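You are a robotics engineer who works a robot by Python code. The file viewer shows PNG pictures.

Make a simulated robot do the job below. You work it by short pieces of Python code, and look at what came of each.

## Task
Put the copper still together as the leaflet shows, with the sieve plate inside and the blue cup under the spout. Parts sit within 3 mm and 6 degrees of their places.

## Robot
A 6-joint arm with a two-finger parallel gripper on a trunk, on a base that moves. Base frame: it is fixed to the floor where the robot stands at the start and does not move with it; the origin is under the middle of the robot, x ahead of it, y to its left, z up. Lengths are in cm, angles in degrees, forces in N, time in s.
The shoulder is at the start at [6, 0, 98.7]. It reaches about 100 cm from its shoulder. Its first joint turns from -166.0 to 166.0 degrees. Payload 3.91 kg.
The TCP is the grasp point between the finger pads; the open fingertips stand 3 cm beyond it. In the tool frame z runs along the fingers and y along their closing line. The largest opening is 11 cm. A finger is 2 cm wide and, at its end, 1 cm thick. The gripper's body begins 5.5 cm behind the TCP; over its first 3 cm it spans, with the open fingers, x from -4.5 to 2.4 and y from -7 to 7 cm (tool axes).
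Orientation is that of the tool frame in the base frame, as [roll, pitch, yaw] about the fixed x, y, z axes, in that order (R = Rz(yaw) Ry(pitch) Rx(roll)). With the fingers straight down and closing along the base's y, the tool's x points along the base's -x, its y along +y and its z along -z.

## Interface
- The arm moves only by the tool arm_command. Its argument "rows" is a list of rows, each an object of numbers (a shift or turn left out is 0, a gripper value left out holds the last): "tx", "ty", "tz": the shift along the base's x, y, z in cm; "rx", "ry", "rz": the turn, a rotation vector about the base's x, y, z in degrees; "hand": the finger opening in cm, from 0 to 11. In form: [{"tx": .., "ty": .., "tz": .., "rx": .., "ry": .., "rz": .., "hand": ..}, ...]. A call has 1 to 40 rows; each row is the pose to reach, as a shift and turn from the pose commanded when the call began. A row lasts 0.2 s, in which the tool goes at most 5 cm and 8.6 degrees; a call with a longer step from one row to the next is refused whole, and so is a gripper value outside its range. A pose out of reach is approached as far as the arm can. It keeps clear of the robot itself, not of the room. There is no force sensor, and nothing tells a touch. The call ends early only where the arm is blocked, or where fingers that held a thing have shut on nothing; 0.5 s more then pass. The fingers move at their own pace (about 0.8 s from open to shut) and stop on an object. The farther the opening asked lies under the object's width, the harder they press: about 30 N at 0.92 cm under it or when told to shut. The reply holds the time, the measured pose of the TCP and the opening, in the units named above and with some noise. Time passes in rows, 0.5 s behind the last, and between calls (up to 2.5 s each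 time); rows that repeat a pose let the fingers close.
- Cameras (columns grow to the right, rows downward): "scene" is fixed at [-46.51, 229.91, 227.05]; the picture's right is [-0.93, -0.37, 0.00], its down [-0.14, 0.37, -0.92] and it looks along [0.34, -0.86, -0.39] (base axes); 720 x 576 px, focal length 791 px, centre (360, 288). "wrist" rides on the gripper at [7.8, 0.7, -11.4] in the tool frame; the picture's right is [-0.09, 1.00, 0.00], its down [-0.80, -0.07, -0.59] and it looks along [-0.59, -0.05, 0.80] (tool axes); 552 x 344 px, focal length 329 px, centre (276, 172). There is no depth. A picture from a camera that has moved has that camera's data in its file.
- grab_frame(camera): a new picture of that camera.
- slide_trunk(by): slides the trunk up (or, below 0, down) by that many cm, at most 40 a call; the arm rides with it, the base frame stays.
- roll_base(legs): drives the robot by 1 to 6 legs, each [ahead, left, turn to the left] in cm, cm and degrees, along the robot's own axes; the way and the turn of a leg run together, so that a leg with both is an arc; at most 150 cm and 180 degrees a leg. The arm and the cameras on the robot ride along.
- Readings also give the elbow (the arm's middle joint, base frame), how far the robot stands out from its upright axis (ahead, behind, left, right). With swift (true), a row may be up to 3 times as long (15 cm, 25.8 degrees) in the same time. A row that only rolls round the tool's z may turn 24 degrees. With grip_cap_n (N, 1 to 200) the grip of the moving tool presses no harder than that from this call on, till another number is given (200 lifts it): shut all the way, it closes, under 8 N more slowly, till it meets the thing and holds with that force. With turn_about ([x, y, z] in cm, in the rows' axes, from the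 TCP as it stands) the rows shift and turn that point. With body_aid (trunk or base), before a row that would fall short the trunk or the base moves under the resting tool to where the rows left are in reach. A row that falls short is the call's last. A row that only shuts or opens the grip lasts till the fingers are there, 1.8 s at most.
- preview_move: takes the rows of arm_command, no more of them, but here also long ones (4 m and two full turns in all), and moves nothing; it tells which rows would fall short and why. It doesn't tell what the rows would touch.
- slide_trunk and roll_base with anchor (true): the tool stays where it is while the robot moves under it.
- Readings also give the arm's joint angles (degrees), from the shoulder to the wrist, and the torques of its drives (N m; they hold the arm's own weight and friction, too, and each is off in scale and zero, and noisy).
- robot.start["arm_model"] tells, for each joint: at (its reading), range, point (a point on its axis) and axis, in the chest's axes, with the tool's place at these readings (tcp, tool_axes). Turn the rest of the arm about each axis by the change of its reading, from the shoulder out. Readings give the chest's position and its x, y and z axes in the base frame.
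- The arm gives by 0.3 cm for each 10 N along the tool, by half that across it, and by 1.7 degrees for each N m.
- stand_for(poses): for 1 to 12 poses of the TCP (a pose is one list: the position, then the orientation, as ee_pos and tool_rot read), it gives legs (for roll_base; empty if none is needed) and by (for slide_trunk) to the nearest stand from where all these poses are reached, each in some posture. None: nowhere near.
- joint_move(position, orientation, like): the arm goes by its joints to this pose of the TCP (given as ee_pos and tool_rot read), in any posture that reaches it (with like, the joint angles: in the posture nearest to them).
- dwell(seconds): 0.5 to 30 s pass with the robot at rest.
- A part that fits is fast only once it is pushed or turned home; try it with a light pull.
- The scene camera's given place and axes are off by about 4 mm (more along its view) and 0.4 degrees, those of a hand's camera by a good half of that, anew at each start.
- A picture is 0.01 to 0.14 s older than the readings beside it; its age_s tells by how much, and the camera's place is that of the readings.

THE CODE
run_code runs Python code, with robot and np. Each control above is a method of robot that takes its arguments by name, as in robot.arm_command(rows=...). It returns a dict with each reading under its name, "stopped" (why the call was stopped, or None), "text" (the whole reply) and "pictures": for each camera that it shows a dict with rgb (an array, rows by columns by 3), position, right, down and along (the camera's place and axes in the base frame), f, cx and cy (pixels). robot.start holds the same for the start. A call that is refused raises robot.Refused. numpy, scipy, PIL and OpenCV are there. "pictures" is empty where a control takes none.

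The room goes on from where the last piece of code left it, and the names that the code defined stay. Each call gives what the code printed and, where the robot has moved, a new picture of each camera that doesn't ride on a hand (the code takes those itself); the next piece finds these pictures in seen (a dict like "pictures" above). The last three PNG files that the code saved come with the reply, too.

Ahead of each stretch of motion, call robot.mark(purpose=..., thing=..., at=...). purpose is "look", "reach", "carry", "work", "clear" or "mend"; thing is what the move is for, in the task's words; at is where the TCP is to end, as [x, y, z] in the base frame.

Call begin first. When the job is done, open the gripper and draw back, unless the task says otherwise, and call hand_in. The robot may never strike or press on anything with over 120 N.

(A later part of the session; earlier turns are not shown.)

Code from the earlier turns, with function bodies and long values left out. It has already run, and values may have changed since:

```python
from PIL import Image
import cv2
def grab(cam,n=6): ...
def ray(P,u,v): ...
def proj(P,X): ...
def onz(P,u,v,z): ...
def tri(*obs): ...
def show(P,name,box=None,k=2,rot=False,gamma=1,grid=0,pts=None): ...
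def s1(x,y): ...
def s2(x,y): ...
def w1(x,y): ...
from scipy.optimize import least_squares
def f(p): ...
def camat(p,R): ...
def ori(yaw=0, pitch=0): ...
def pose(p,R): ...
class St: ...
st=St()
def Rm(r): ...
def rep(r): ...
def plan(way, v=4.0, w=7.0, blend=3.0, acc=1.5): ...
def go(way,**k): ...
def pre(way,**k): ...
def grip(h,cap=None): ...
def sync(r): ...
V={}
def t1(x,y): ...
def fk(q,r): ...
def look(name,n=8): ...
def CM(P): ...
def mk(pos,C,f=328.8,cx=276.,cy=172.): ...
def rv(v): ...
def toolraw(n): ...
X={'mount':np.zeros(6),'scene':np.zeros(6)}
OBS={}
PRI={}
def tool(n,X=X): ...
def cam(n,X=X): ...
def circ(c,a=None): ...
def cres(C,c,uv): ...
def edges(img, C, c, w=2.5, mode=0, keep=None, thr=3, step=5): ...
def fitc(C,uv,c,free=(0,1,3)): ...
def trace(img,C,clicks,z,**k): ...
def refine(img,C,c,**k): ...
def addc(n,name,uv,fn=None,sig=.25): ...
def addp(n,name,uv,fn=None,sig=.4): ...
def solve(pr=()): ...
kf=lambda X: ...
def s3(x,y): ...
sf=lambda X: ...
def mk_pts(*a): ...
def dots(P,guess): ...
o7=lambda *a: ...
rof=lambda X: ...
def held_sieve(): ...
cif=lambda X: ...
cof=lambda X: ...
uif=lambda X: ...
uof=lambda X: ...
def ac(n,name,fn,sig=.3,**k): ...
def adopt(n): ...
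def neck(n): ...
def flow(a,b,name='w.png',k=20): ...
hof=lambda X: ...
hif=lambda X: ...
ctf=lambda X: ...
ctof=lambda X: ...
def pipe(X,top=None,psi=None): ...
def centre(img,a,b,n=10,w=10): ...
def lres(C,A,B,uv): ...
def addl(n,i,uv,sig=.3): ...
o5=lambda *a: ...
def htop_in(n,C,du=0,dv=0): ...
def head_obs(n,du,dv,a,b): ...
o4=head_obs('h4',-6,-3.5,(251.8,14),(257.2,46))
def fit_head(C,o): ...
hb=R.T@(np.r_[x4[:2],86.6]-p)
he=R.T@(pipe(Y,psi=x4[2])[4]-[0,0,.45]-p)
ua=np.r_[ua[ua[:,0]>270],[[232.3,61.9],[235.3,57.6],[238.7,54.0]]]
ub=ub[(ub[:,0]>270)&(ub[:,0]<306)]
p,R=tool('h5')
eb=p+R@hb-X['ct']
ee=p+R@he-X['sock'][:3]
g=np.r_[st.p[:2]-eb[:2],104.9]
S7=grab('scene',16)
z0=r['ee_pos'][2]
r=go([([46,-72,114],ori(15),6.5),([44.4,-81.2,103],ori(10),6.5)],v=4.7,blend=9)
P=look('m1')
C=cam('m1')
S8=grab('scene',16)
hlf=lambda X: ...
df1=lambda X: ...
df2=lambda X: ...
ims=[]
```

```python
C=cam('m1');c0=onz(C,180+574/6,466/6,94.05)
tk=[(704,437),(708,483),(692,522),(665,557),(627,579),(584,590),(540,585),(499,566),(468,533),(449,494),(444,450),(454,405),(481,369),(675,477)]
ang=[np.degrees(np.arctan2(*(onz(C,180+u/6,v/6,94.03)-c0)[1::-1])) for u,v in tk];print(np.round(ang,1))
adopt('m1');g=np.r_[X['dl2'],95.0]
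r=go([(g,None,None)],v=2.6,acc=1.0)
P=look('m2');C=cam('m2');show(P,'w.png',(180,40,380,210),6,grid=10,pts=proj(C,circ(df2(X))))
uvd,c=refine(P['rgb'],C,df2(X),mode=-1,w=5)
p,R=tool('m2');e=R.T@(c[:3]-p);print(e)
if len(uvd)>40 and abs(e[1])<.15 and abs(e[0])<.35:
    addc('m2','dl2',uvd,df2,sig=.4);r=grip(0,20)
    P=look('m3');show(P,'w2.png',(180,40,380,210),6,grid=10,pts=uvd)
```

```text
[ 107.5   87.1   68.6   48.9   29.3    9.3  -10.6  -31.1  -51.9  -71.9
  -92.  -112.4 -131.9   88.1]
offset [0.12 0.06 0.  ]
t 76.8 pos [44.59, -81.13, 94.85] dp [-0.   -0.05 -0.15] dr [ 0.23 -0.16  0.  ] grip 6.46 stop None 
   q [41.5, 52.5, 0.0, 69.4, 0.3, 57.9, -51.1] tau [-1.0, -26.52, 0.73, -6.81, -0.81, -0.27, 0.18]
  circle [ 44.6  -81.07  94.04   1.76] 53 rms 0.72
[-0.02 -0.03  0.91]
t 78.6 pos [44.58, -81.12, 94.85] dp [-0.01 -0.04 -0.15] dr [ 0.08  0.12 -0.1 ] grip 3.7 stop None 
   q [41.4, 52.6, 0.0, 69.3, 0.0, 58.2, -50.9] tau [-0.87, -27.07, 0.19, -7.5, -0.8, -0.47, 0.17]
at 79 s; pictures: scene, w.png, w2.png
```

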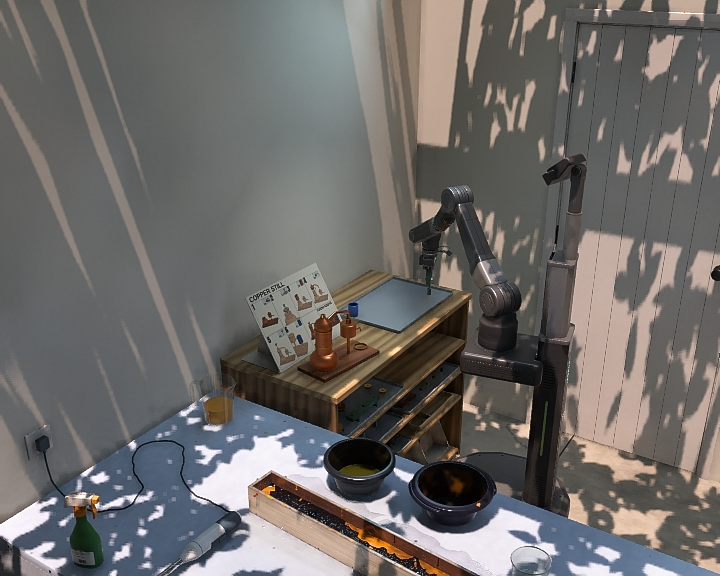

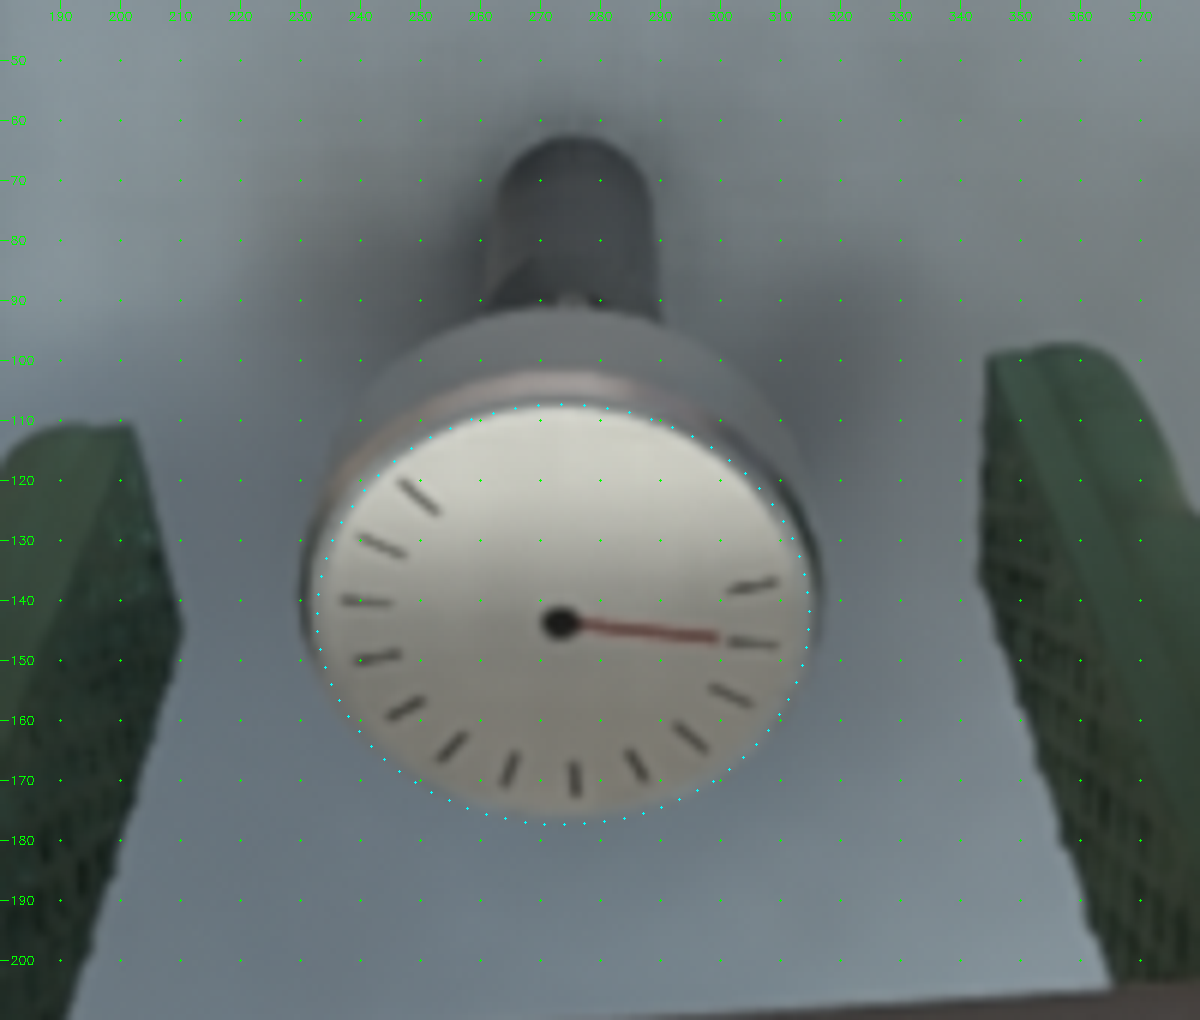

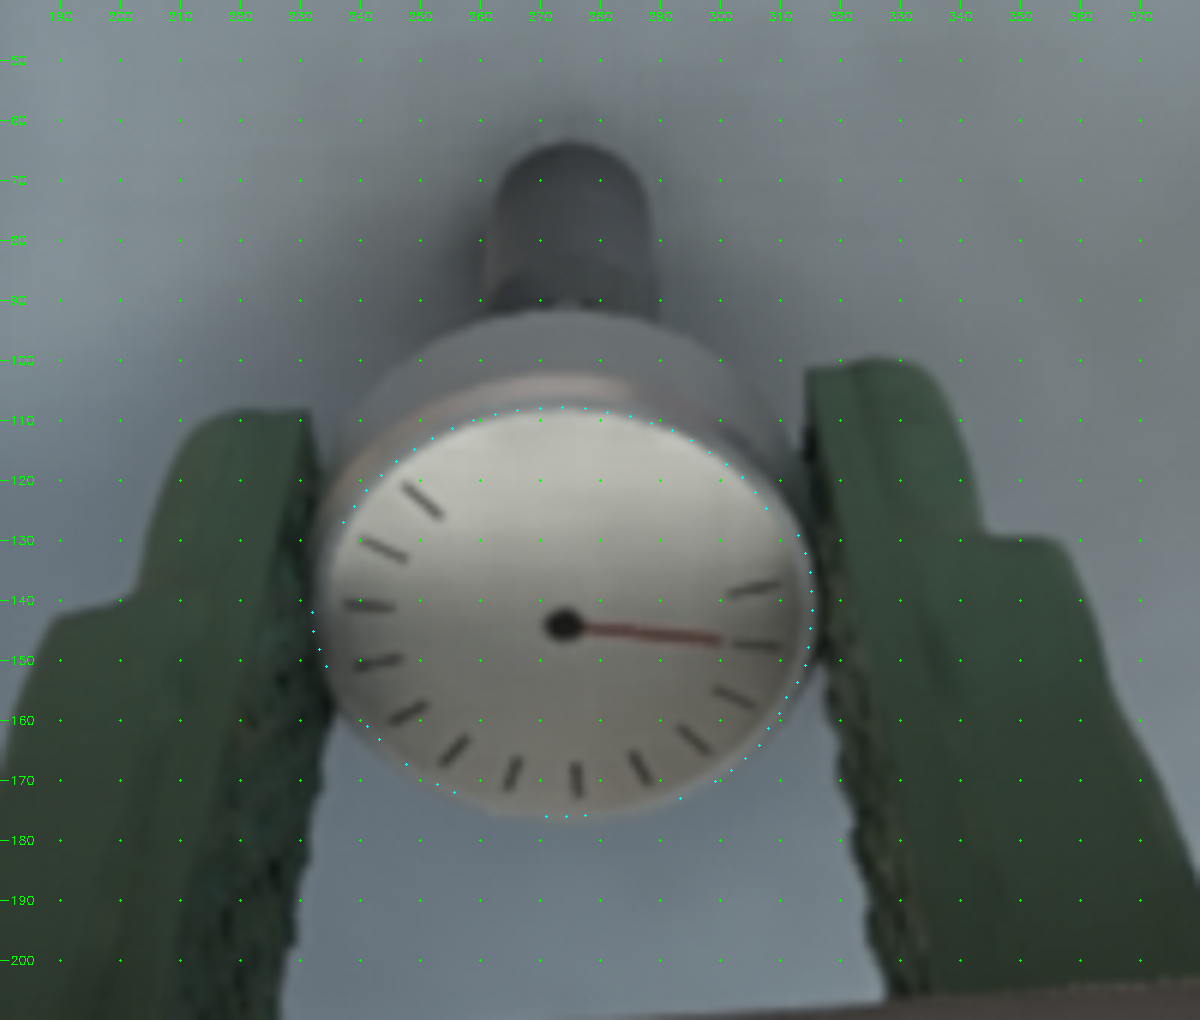

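```python
del OBS['m2','dl2'];del OBS['m1','dl2']
dcf=lambda X:np.r_[X['dl2'],X['dial'][2]]
addp('m1','dl2',(180+574/6,466/6),dcf,.3);addp('m2','dl2',(180+560/6,40+622/6),dcf,.3)
robot.mark(purpose='carry',thing='thermometer',at=[59.85,-1.45,110.7])
r=go([(st.p+[0,0,7],None,None)],v=2,acc=.7)
P=look('m4');show(P,'w.png',(200,20,350,180),7,grid=10,pts=uvd)
S9=grab('scene',16);show(S9,'s.png',(408,250,452,300),20,grid=5,gamma=.7)
solve(['dial','dl2'])
```

```text
t 80.1 pos [44.61, -81.11, 101.94] dp [ 0.02 -0.03 -0.06] dr [-0.  -0.  -0.1] grip 3.7 stop None 
   q [41.3, 47.1, 0.0, 66.6, 0.0, 66.2, -50.8] tau [-0.63, -25.42, 0.33, -7.98, -0.86, -0.11, 0.22]
cost 82.5 2516 big: {('s2', 'sv2c'): 2.2}
mount [ 0.07  0.1   0.37 -0.01 -0.02  0.06] +- [0.03 0.1  0.13 0.09 0.09 0.07]
dial [ 43.81 -81.19  94.04] +- [0.07 0.2  0.28]
dl2 [ 44.55 -81.09] +- [0.13 0.05]
at 80 s; pictures: scene, w.png, s.png
```

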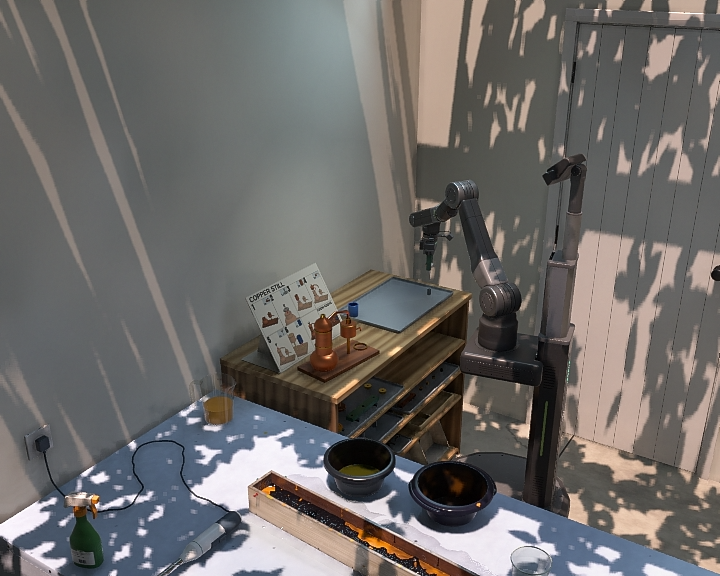

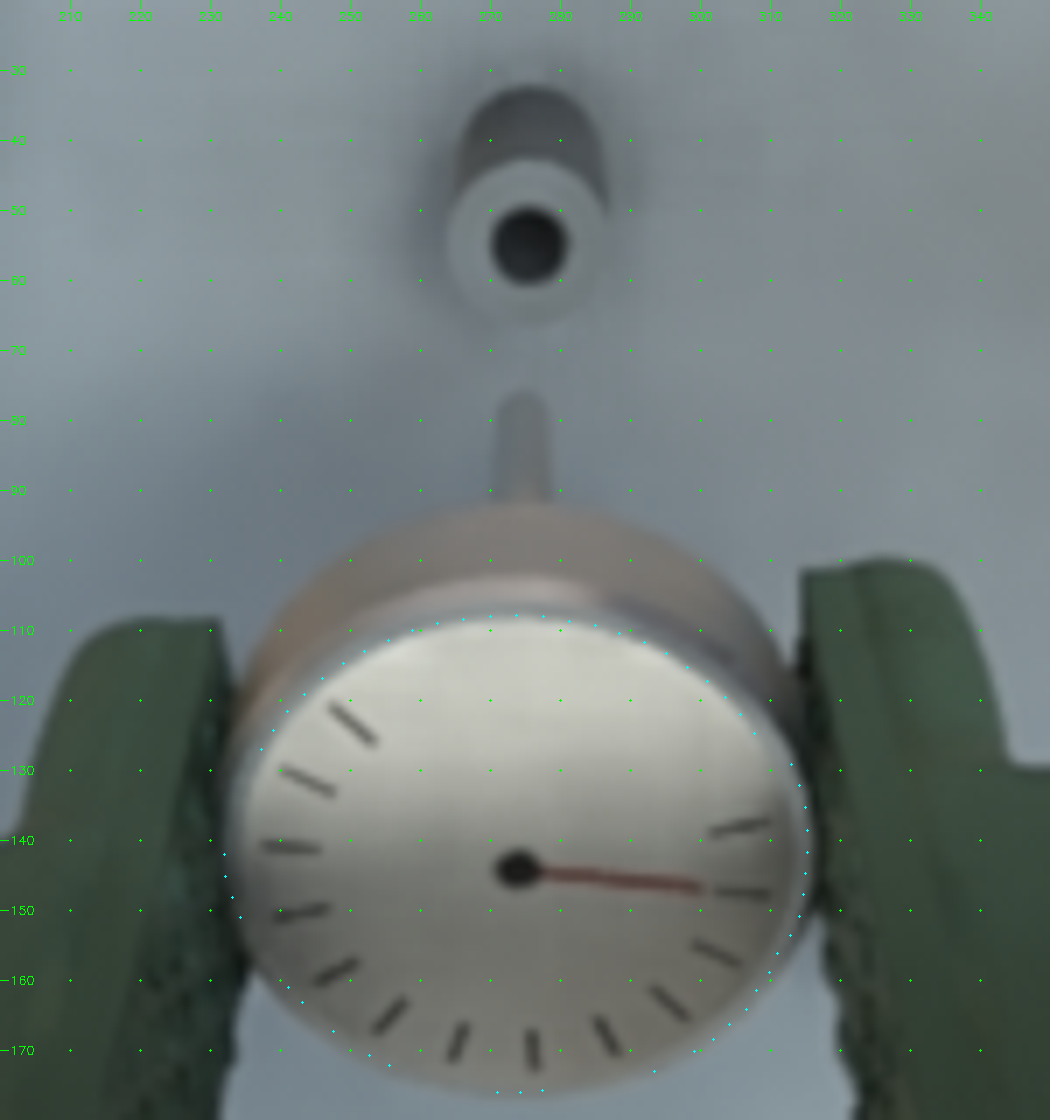

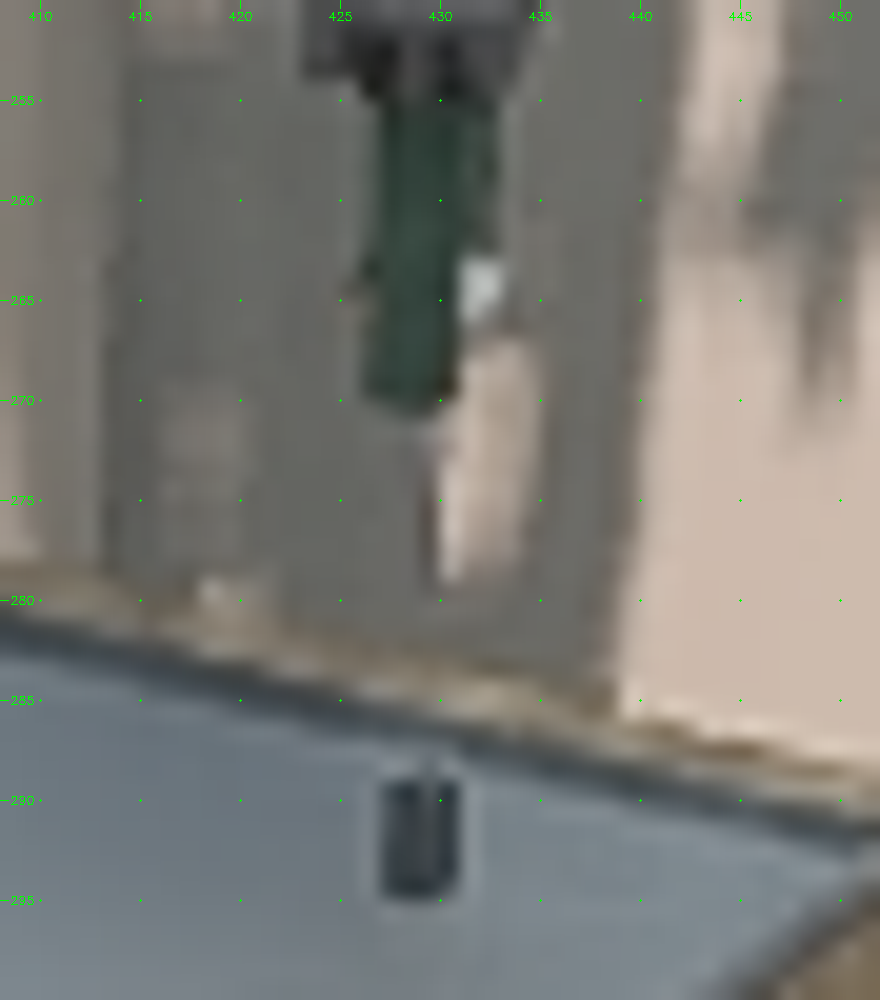

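```python
C=cam('m4');T=cam('T');p,R=tool('m4')
for z in (7.4,7.7,8.0,8.3):
    t=onz(T,274.7,79.6,z);print(t,proj(cam('S'),p+R@(t+[0,0,.25])))
p2,R2=tool('m2');dz=(R2.T@(dcf(X)-p2))[2];dc=onz(T,200+518/7,20+869/7,dz);print('dial centre',dc)
print('holder top',trace(P['rgb'],C,np.array([200,20])+np.array([(491,245),(529,207),(567,245),(529,285)])/7,89.3,mode=1)[1])
for n,pp in (('m4',np.array([200,20])+np.array([(459,150),(485,101),(530,86),(575,102),(602,150)])/7),('m2',np.array([180,40])+np.array([(499,195),(522,151),(573,135),(625,152),(651,200)])/6)):
    print('holder base',fitc(cam(n),pp,[44.5,-81,86.6,.85])[0])
# tilt of the dial from its tick marks
g_=P['rgb'].mean(2);bg=cv2.morphologyEx(g_.astype(np.float32),cv2.MORPH_CLOSE,np.ones((7,7)));D=np.clip((bg-g_)/bg-.04,0,None)
tk=np.array([200,20])+np.array([(739,828),(742,892),(718,955),(670,1005),(606,1037),(533,1049),(459,1041),(390,1017),(335,971),(301,913),(290,847),(307,781),(353,724)])/7
yy,xx=np.mgrid[:344,:552]+.5;cs=[]
for u,v in tk:
    for it in range(3):
        w_=D*(np.hypot(xx-u,yy-v)<6);u,v=(w_*xx).sum()/w_.sum(),(w_*yy).sum()/w_.sum()
    cs.append((u,v))
cs=np.array(cs);ii=[0]+list(range(2,13))
def f(x):
    a=np.radians(x[5]+20*np.array(ii));Q=np.stack([np.cos(a),np.sin(a),0*a],1)*x[4];return (proj(T,Q@rv([x[2],x[3],0]).T+[x[0],x[1],dz])-cs[ii]).ravel()
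o=least_squares(f,[0,0,0,0,1.35,80]);print(o.x,o.fun.std(),rv([o.x[2],o.x[3],0])@[0,0,7.])
```

```text
[0.43 0.03 7.4 ] [429.97 278.43]
[0.32 0.01 7.7 ] [429.7  279.03]
[0.2 0.  8. ] [429.42 279.63]
[ 0.09 -0.01  8.3 ] [429.14 280.23]
dial centre [ 0.03 -0.02  0.92]
  circle [ 44.42 -81.07  89.3    0.38] 72 rms 0.06
holder top [ 44.42 -81.07  89.3    0.38]
holder base [ 44.32 -81.07  86.6    0.8 ]
holder base [ 44.27 -81.    86.6    0.78]
[ 0.    0.01  0.27  4.72  1.45 82.81] 0.2784837173923941 [ 0.58 -0.03  6.98]
at 80 s; pictures: none, as the robot has not moved
```

```python
ht=np.array([.28,.0,7.8]);ax=(ht-dc)/np.linalg.norm(ht-dc)
R0_=ori(1.5);a=R0_@ax;Rg=rv(np.degrees(np.cross(a,[0,0,-1])))@R0_;print(Rg@ax)
g=X['hole']+[0,0,1.6]-Rg@ht;print(g)
pre([([47,-68,120],None,None),(g+[0,0,3.5],Rg,None),(g,None,None)],v=4.6,blend=12,acc=1.1)
r=go([([47,-68,120],None,None),(g+[0,0,3.5],Rg,None),(g,None,None)],v=4.6,blend=12,acc=1.1)
P=look('m5');C=cam('m5');show(P,'w.png',(200,10,350,180),7,grid=10,pts=np.r_[uvd,proj(C,circ(hlf(X)))[::3],[[274.7,79.6]]],gamma=.8)
S10=grab('scene',16);show(S10,'s.png',(300,280,350,335),18,grid=5,gamma=.7)
```

```text
[-0.  0. -1.]
[ 59.83  -1.44 117.98]
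24 every row is in reach
t 86.0 pos [59.78, -1.51, 117.98] dp [-0.05 -0.07  0.  ] dr [ 0.17 -0.01  0.  ] grip 3.7 stop None 
   q [-38.3, 48.3, 0.0, 37.8, -1.3, 92.1, 37.2] tau [-0.33, -28.03, 0.77, -9.53, -0.91, -0.15, 0.18]
at 86 s; pictures: scene, w.png, s.png
```

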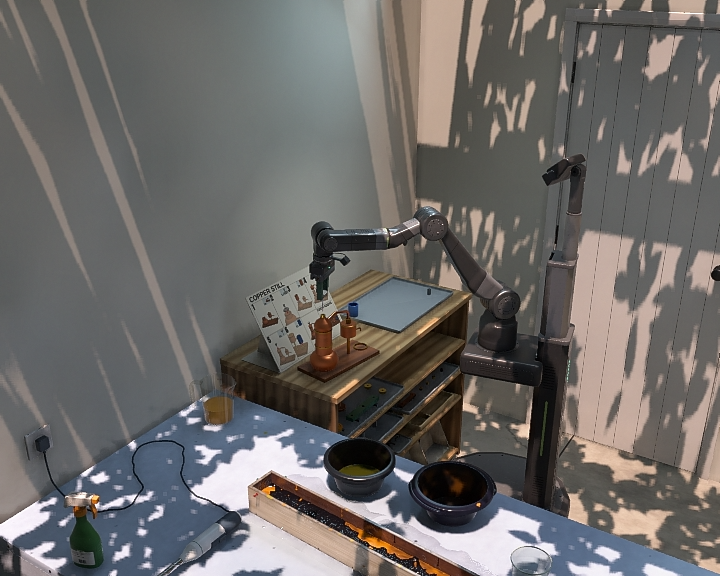

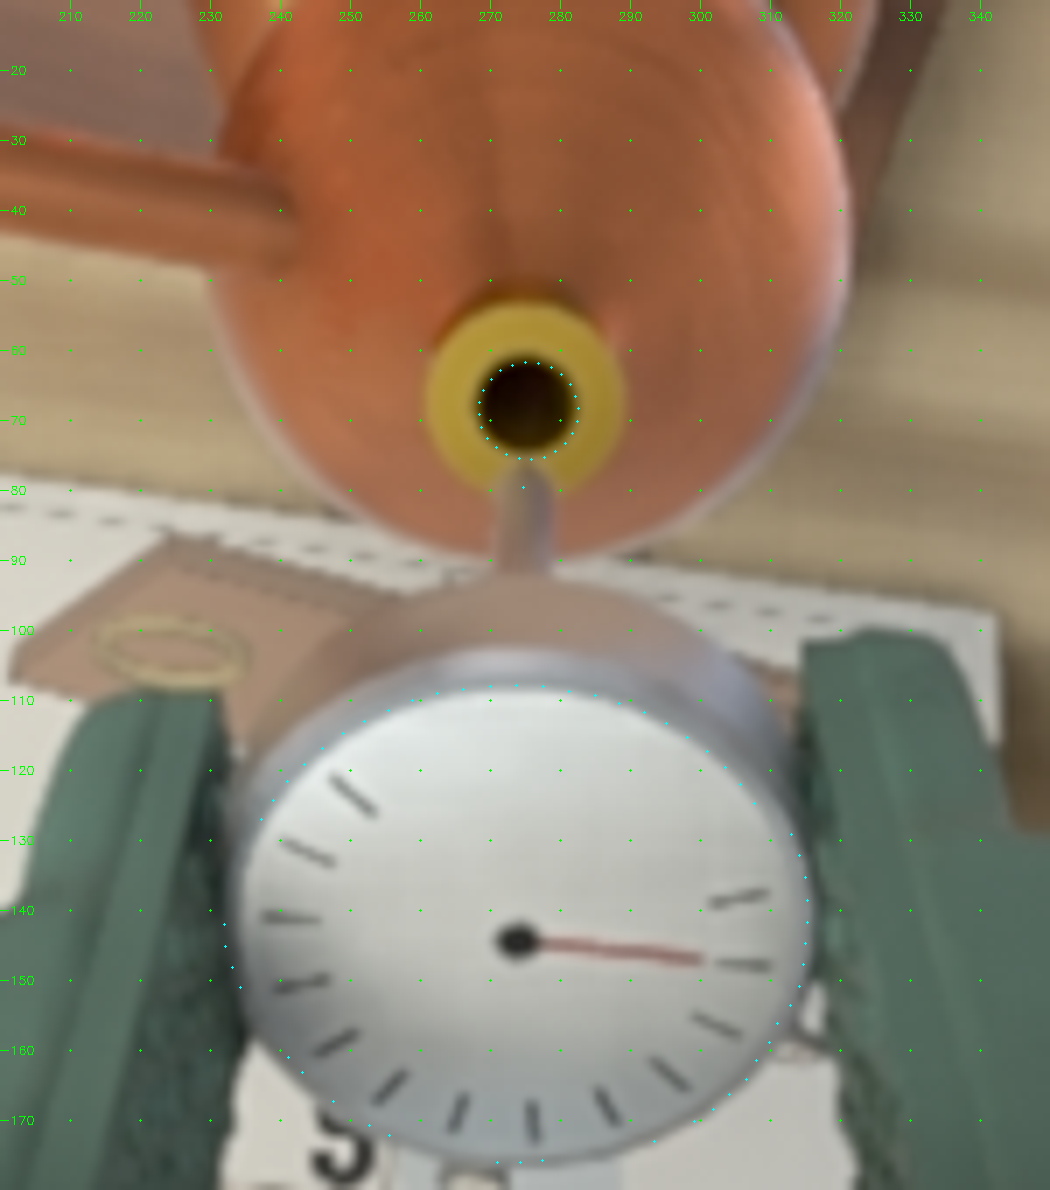

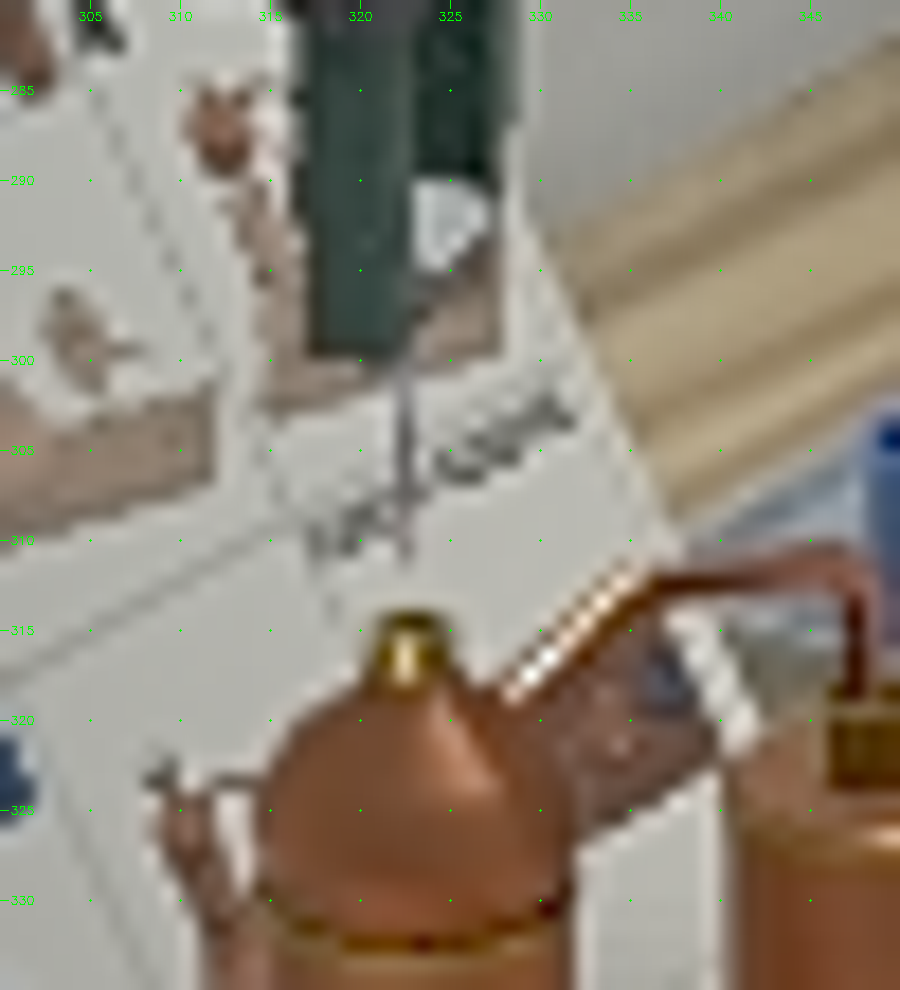

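```python
ac('m5','hole',hlf,mode=1,w=3);addp('m5','lbl',(200+1001/7,10+615/7),sig=.7);solve(['hole'])
p,R=tool('m5');e=p+R@ht-X['hole'];print(e,proj(cam('S'),[p+R@ht,X['hole']]));adopt('m5')
g=st.p+[-e[0]-.03,-e[1],-3.2]
r=go([(g,None,None)],v=.8,acc=.5)
P=look('m6');C=cam('m6');show(P,'w.png',(200,10,350,180),7,grid=10,pts=np.r_[uvd,proj(C,circ(hlf(X)))[::3],[[274.7,79.6]]],gamma=.8)
S11=grab('scene',16);show(S11,'s.png',(300,280,350,335),18,grid=5,gamma=.7)
show(V['l2'],'w2.png',(465,15,520,65),16,rot=True)
```

```text
circle [ 59.78  -1.48 108.57   0.45] 72 rms 0.05
cost 82.9 2596 big: {('s2', 'sv2c'): 2.2}
mount [ 0.08  0.1   0.37 -0.01 -0.03  0.06] +- [0.03 0.1  0.13 0.09 0.09 0.07]
hole [ 59.82  -1.48 108.57] +- [0.06 0.05 0.2 ]
[ 0.07 -0.04  1.65] [[322.77 310.12]
 [322.98 314.43]]
offset [ 0.05 -0.08  0.05]
t 87.6 pos [59.67, -1.52, 114.78] dp [-0.11 -0.04 -0.05] dr [ 0.17 -0.01  0.  ] grip 3.7 stop None 
   q [-38.4, 48.6, 0.0, 42.5, -1.3, 87.2, 37.4] tau [-0.15, -27.94, 0.45, -9.54, -0.97, -0.14, 0.18]
at 88 s; pictures: scene, w.png, s.png, w2.png
```

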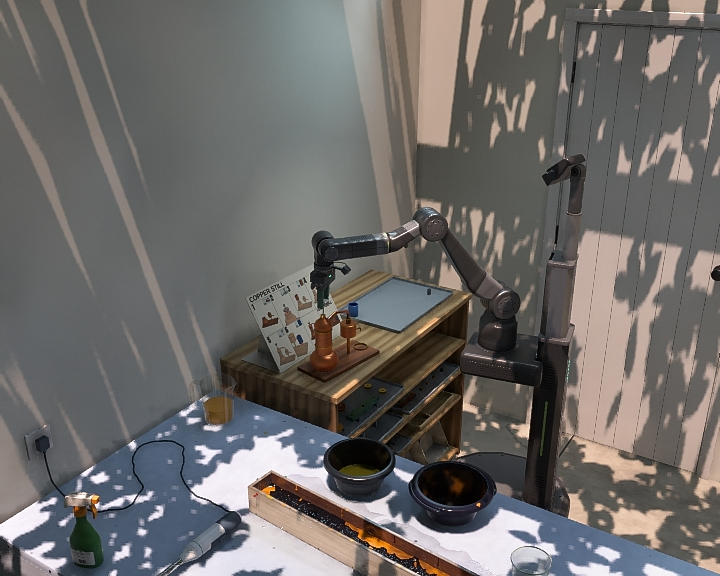

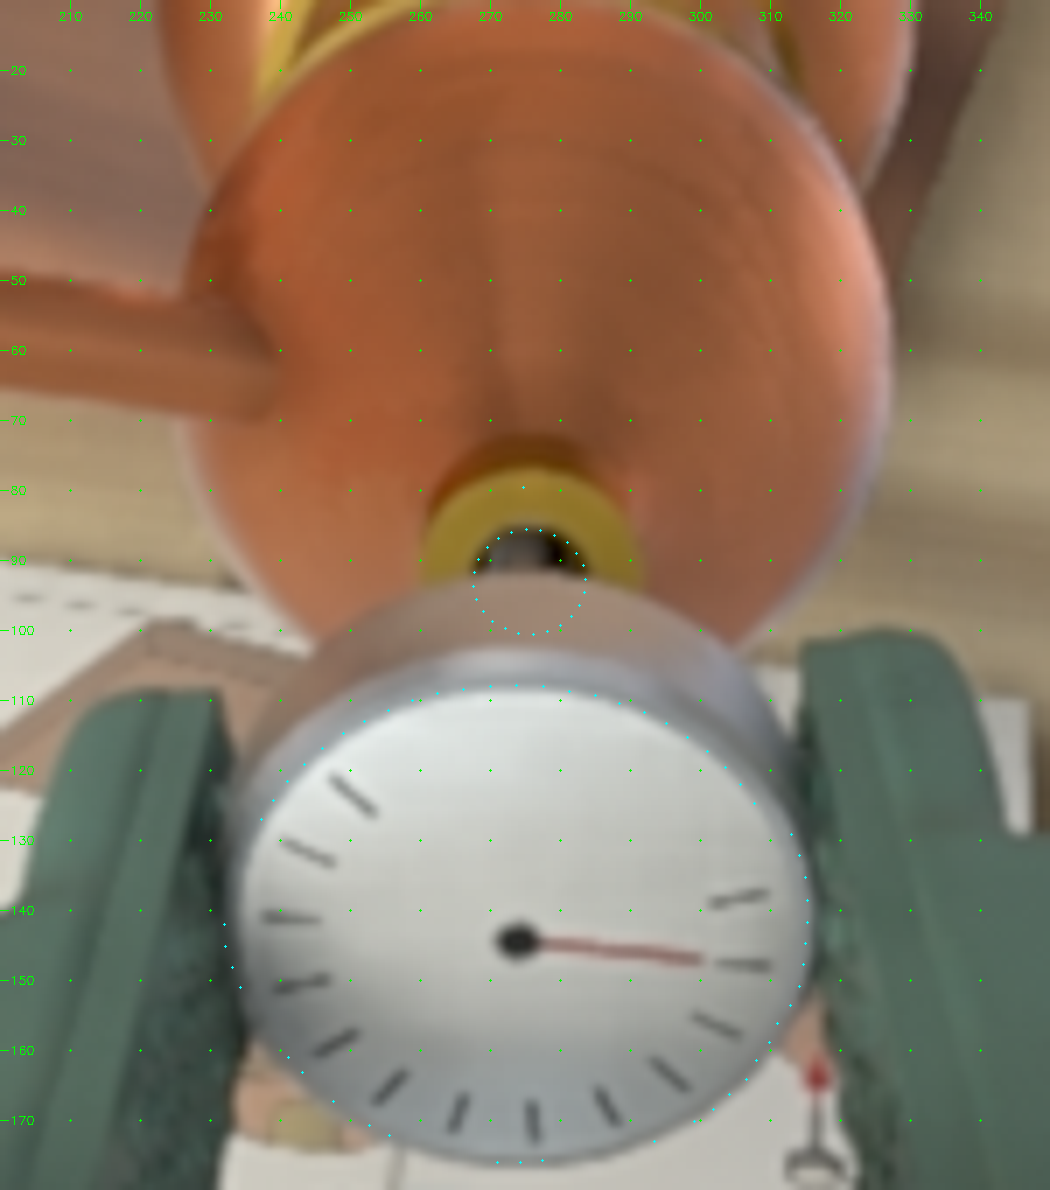

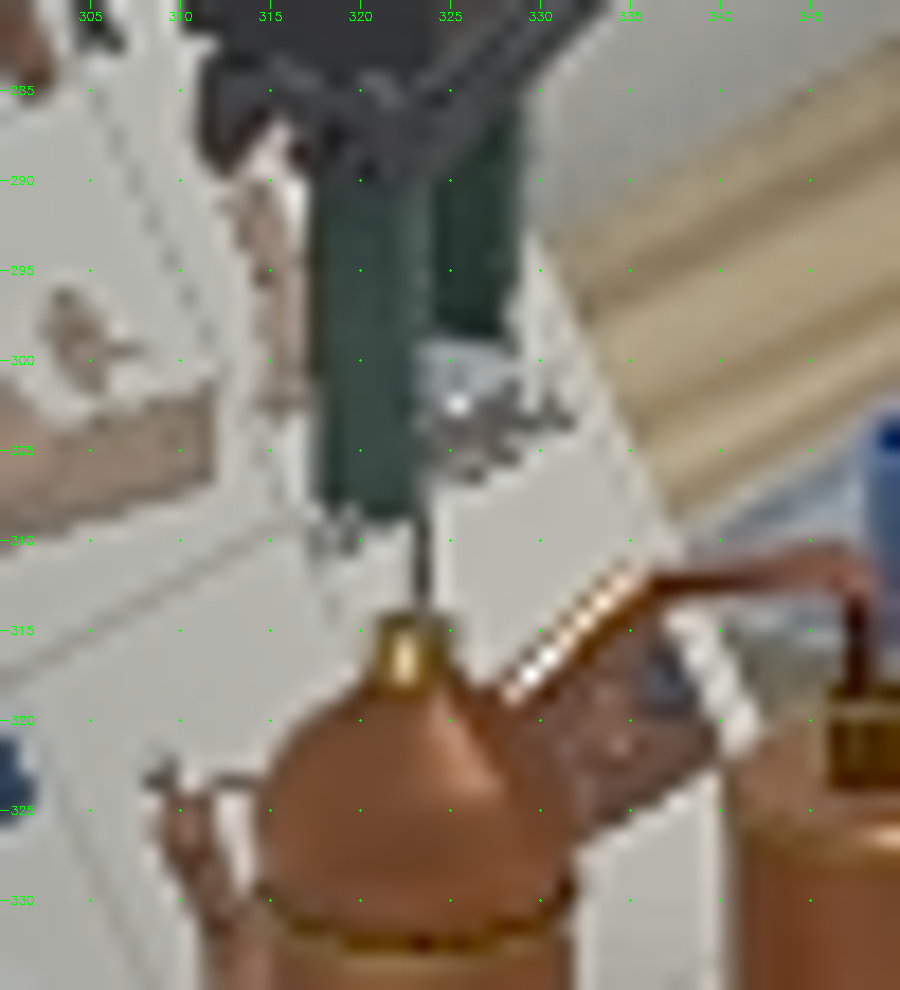

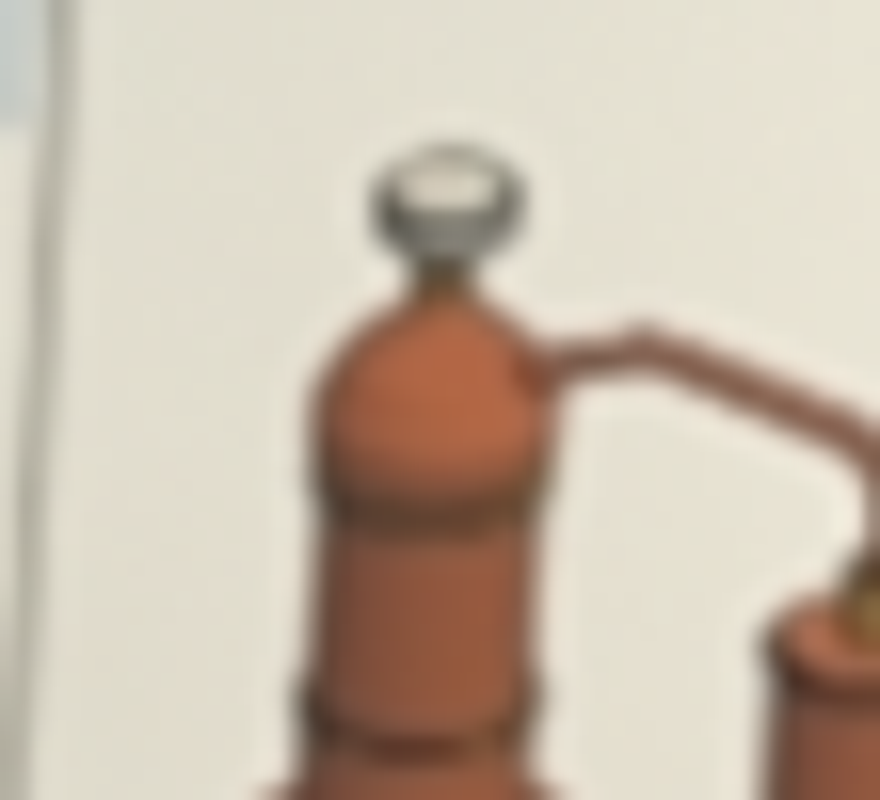

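```python
g=np.r_[st.p[:2]+[.1,.05],111.0]
r=go([(g,None,None)],v=1.,acc=.5)
P=look('m7');C=cam('m7');show(P,'w.png',(200,10,350,180),7,grid=10,pts=np.r_[uvd,proj(C,circ(hlf(X)))[::3],[[274,144.4]]],gamma=.8)
S12=grab('scene',16);show(S12,'s.png',(300,280,350,335),18,grid=5,gamma=.7)
```

```text
t 89.0 pos [59.92, -1.33, 111.41] dp [0.04 0.1  0.41] dr [ 0.37 -0.1   0.01] grip 3.7 stop None 
   q [-38.3, 49.9, 0.0, 45.6, -1.3, 82.6, 37.4] tau [-0.38, -23.74, 0.66, -5.8, -0.53, 0.09, 0.2]
at 89 s; pictures: scene, w.png, s.png
```

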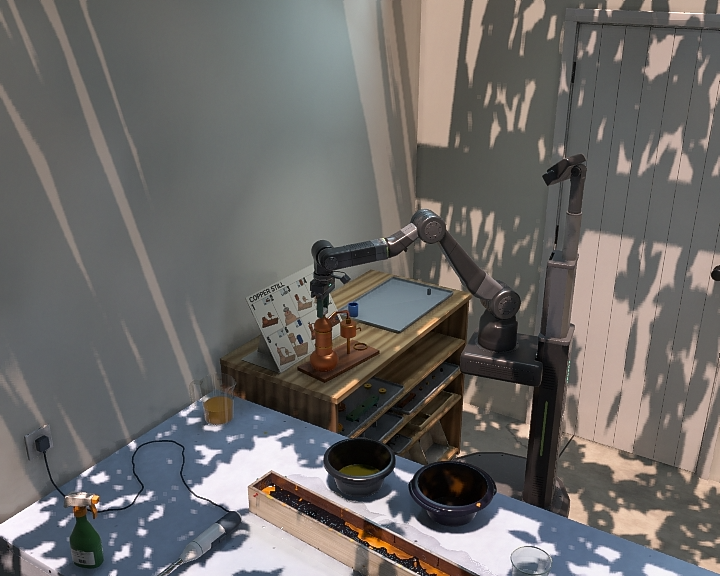

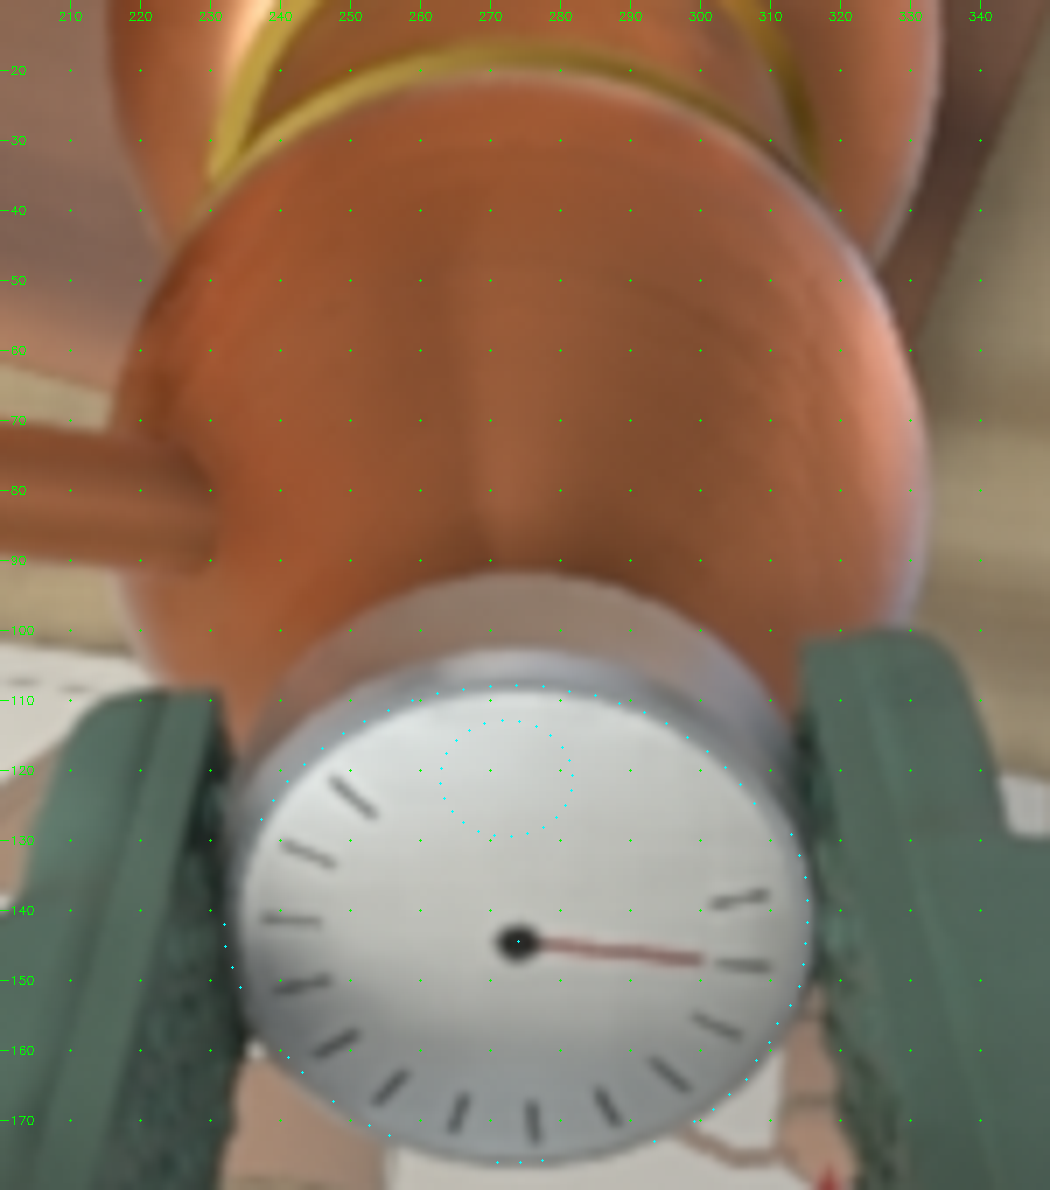

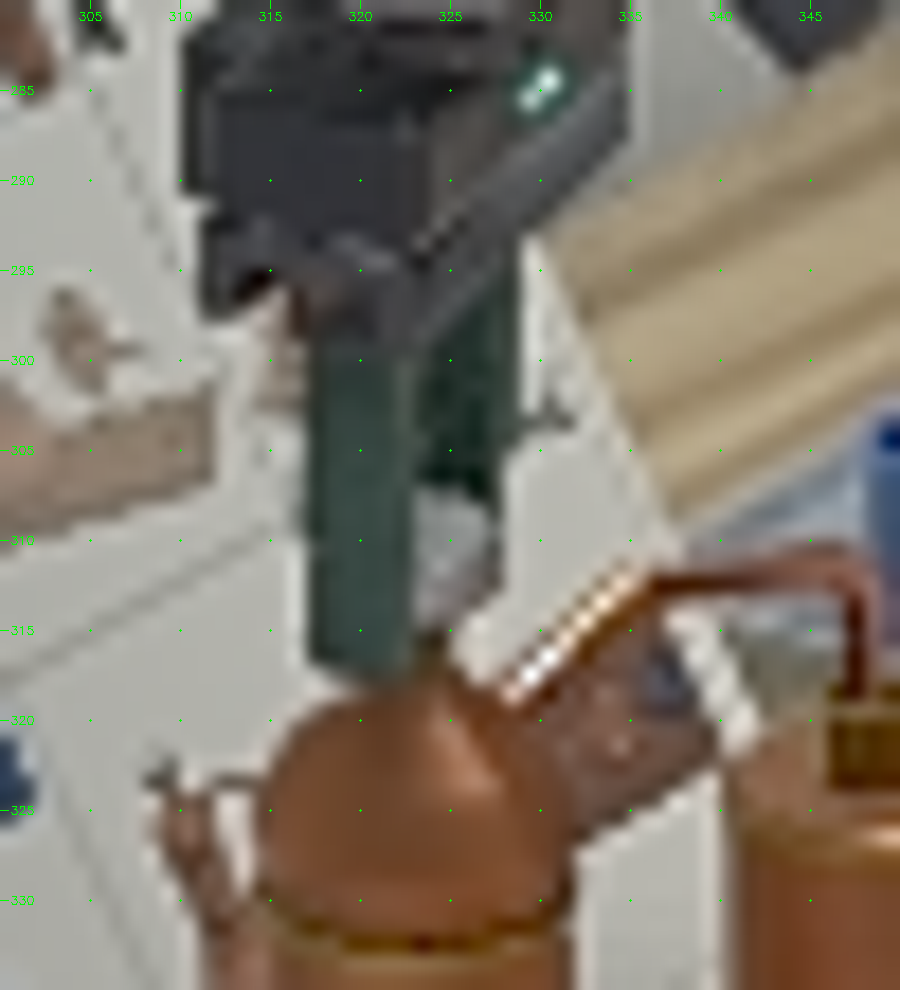

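```python
ims=[]
for n,b in (('w0',(70,105,100,135)),('p1',(90,15,120,45)),('d1',(165,20,195,50))):
    show(V[n],'tmp.png',b,18,grid=5,gamma=.8);ims.append(np.array(Image.open('tmp.png')))
Image.fromarray(np.hstack(ims)).save('w.png')
import os;os.remove('tmp.png')
show(S8,'s.png',(340,298,380,355),18,grid=5,gamma=.7,pts=proj(cam('S'),[[*X['ring'][:2],z] for z in range(87,98)]+[[67.15,-48.05,z] for z in range(86,94)]))
print(X['ring'],X['c1'],X['c2'],X['c3'],X['cup'])
Rc=ori(-80,-35);print(Rc)
cupg=np.array([67.15,-48.05,90.3])-Rc@[0,0,1.55]
pre([(st.p+[0,0,6],None,7),([60,-25,118],ori(-30,-10),7.5),(cupg+[0,0,9],Rc,7.5),(cupg,None,None)],v=4.6,blend=6)
Rp=ori(-110,-35);print(robot.stand_for(poses=[pose(cupg,Rc),pose([52.6,-20.7,92.6],Rp),pose([50,-29,94],Rp)])['text'])
```

```text
[ 52.93 -19.93  88.37   2.53] [ 45.34 -20.45  87.58] [55.52  7.65 87.64] [68.75  2.81 87.54] [ 66.51 -47.88  91.87   1.86]
[[-0.14  0.98 -0.1 ]
 [ 0.81  0.17  0.56]
 [ 0.57  0.   -0.82]]
19 every row is in reach
legs: [[7.5, 0.0, 0.0]]
by: 0.0
at 89 s; pictures: scene, w.png, s.png
```

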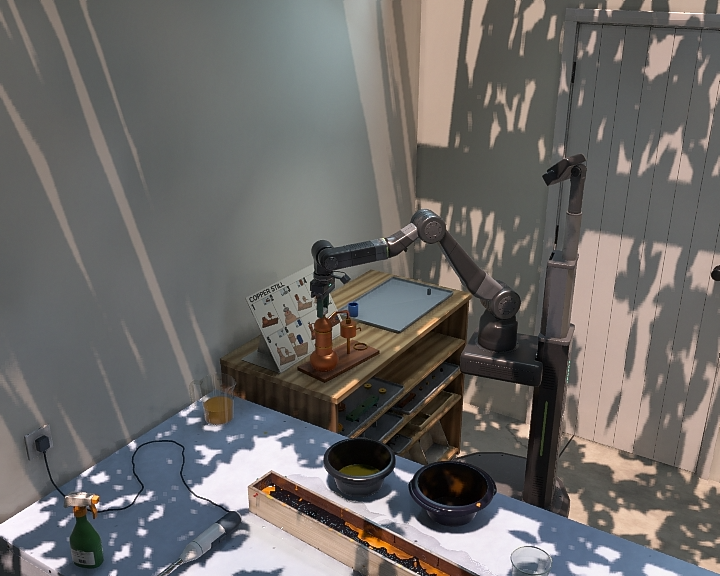

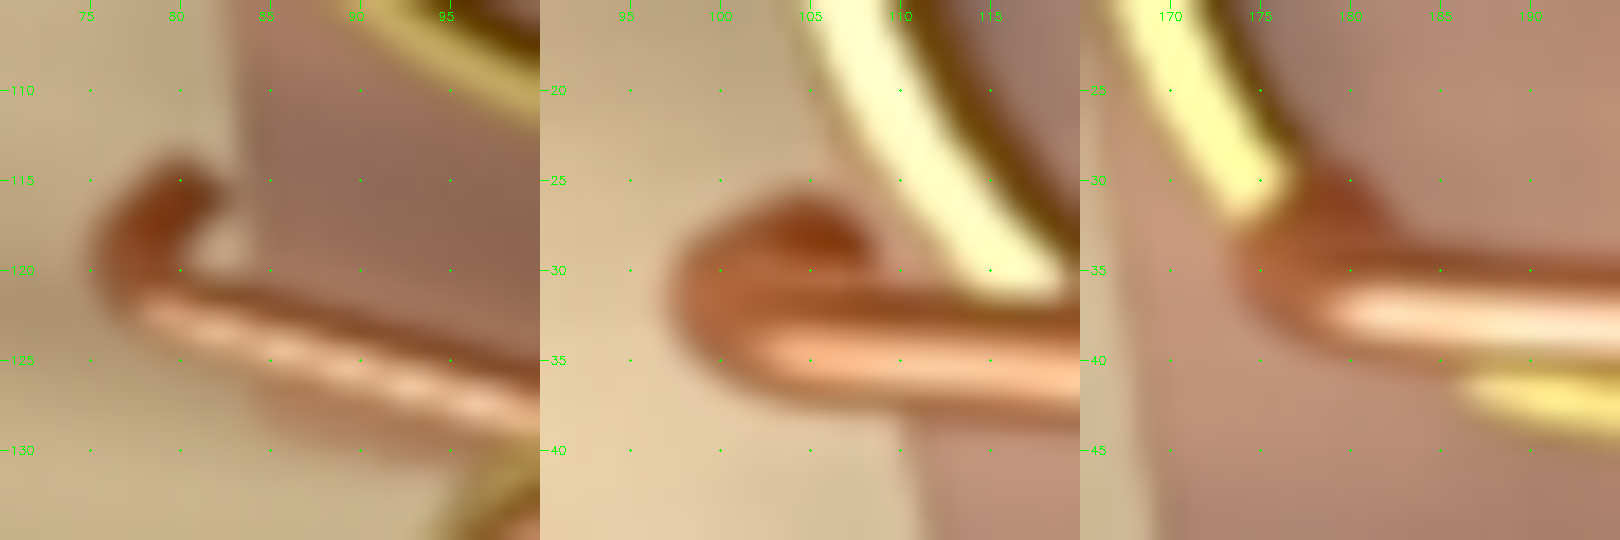

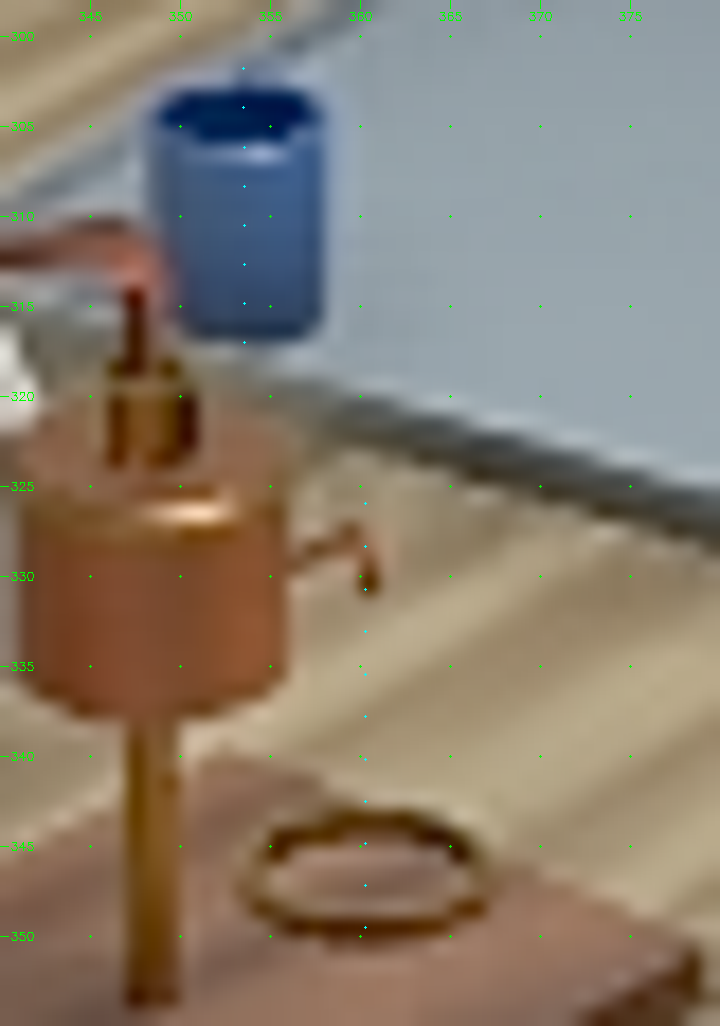

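```python
print(tri((cam('w0'),80.2,115.7),(cam('p1'),105.3,28.3),(cam('d1'),179,32),(cam('S'),360.5,330.6)))
for n,uv_ in (('w0',(80.2,115.7)),('p1',(105.3,28.3)),('d1',(179,32))): print([onz(cam(n),*uv_,z) for z in (94.7,95,95.3)])
fw=np.array([np.cos(np.radians(70)),np.sin(np.radians(70)),0])
pl=np.r_[X['ring'][:2],91.25]-Rp@[0,0,1.55]
way=[(st.p+[0,0,6],None,7),([60,-25,118],ori(-30,-10),7.5),(cupg+[0,0,9],Rc,7.5),(cupg,None,None),(cupg+[0,0,4],None,None),([53,-41,96],ori(-100,-35),None),(pl-8*fw+[0,0,1.3],Rp,None),(pl+[0,0,1.3],None,None),(pl,None,None),(pl-10*fw+[0,0,6],None,None)]
pre(way,v=4.8,w=8,blend=1)
```

```text
(array([ 52.82, -19.83,  95.07]), [array([-0.22,  0.32]), array([-0.54,  0.09]), array([ 0.32, -0.57]), array([-0.05,  0.09])])
[array([ 52.94, -20.04,  94.7 ]), array([ 52.81, -19.83,  95.  ]), array([ 52.68, -19.62,  95.3 ])]
[array([ 52.85, -19.98,  94.7 ]), array([ 52.83, -19.82,  95.  ]), array([ 52.81, -19.66,  95.3 ])]
[array([ 52.91, -20.  ,  94.7 ]), array([ 52.87, -19.9 ,  95.  ]), array([ 52.82, -19.8 ,  95.3 ])]
29 every row is in reach
at 89 s; pictures: scene
```

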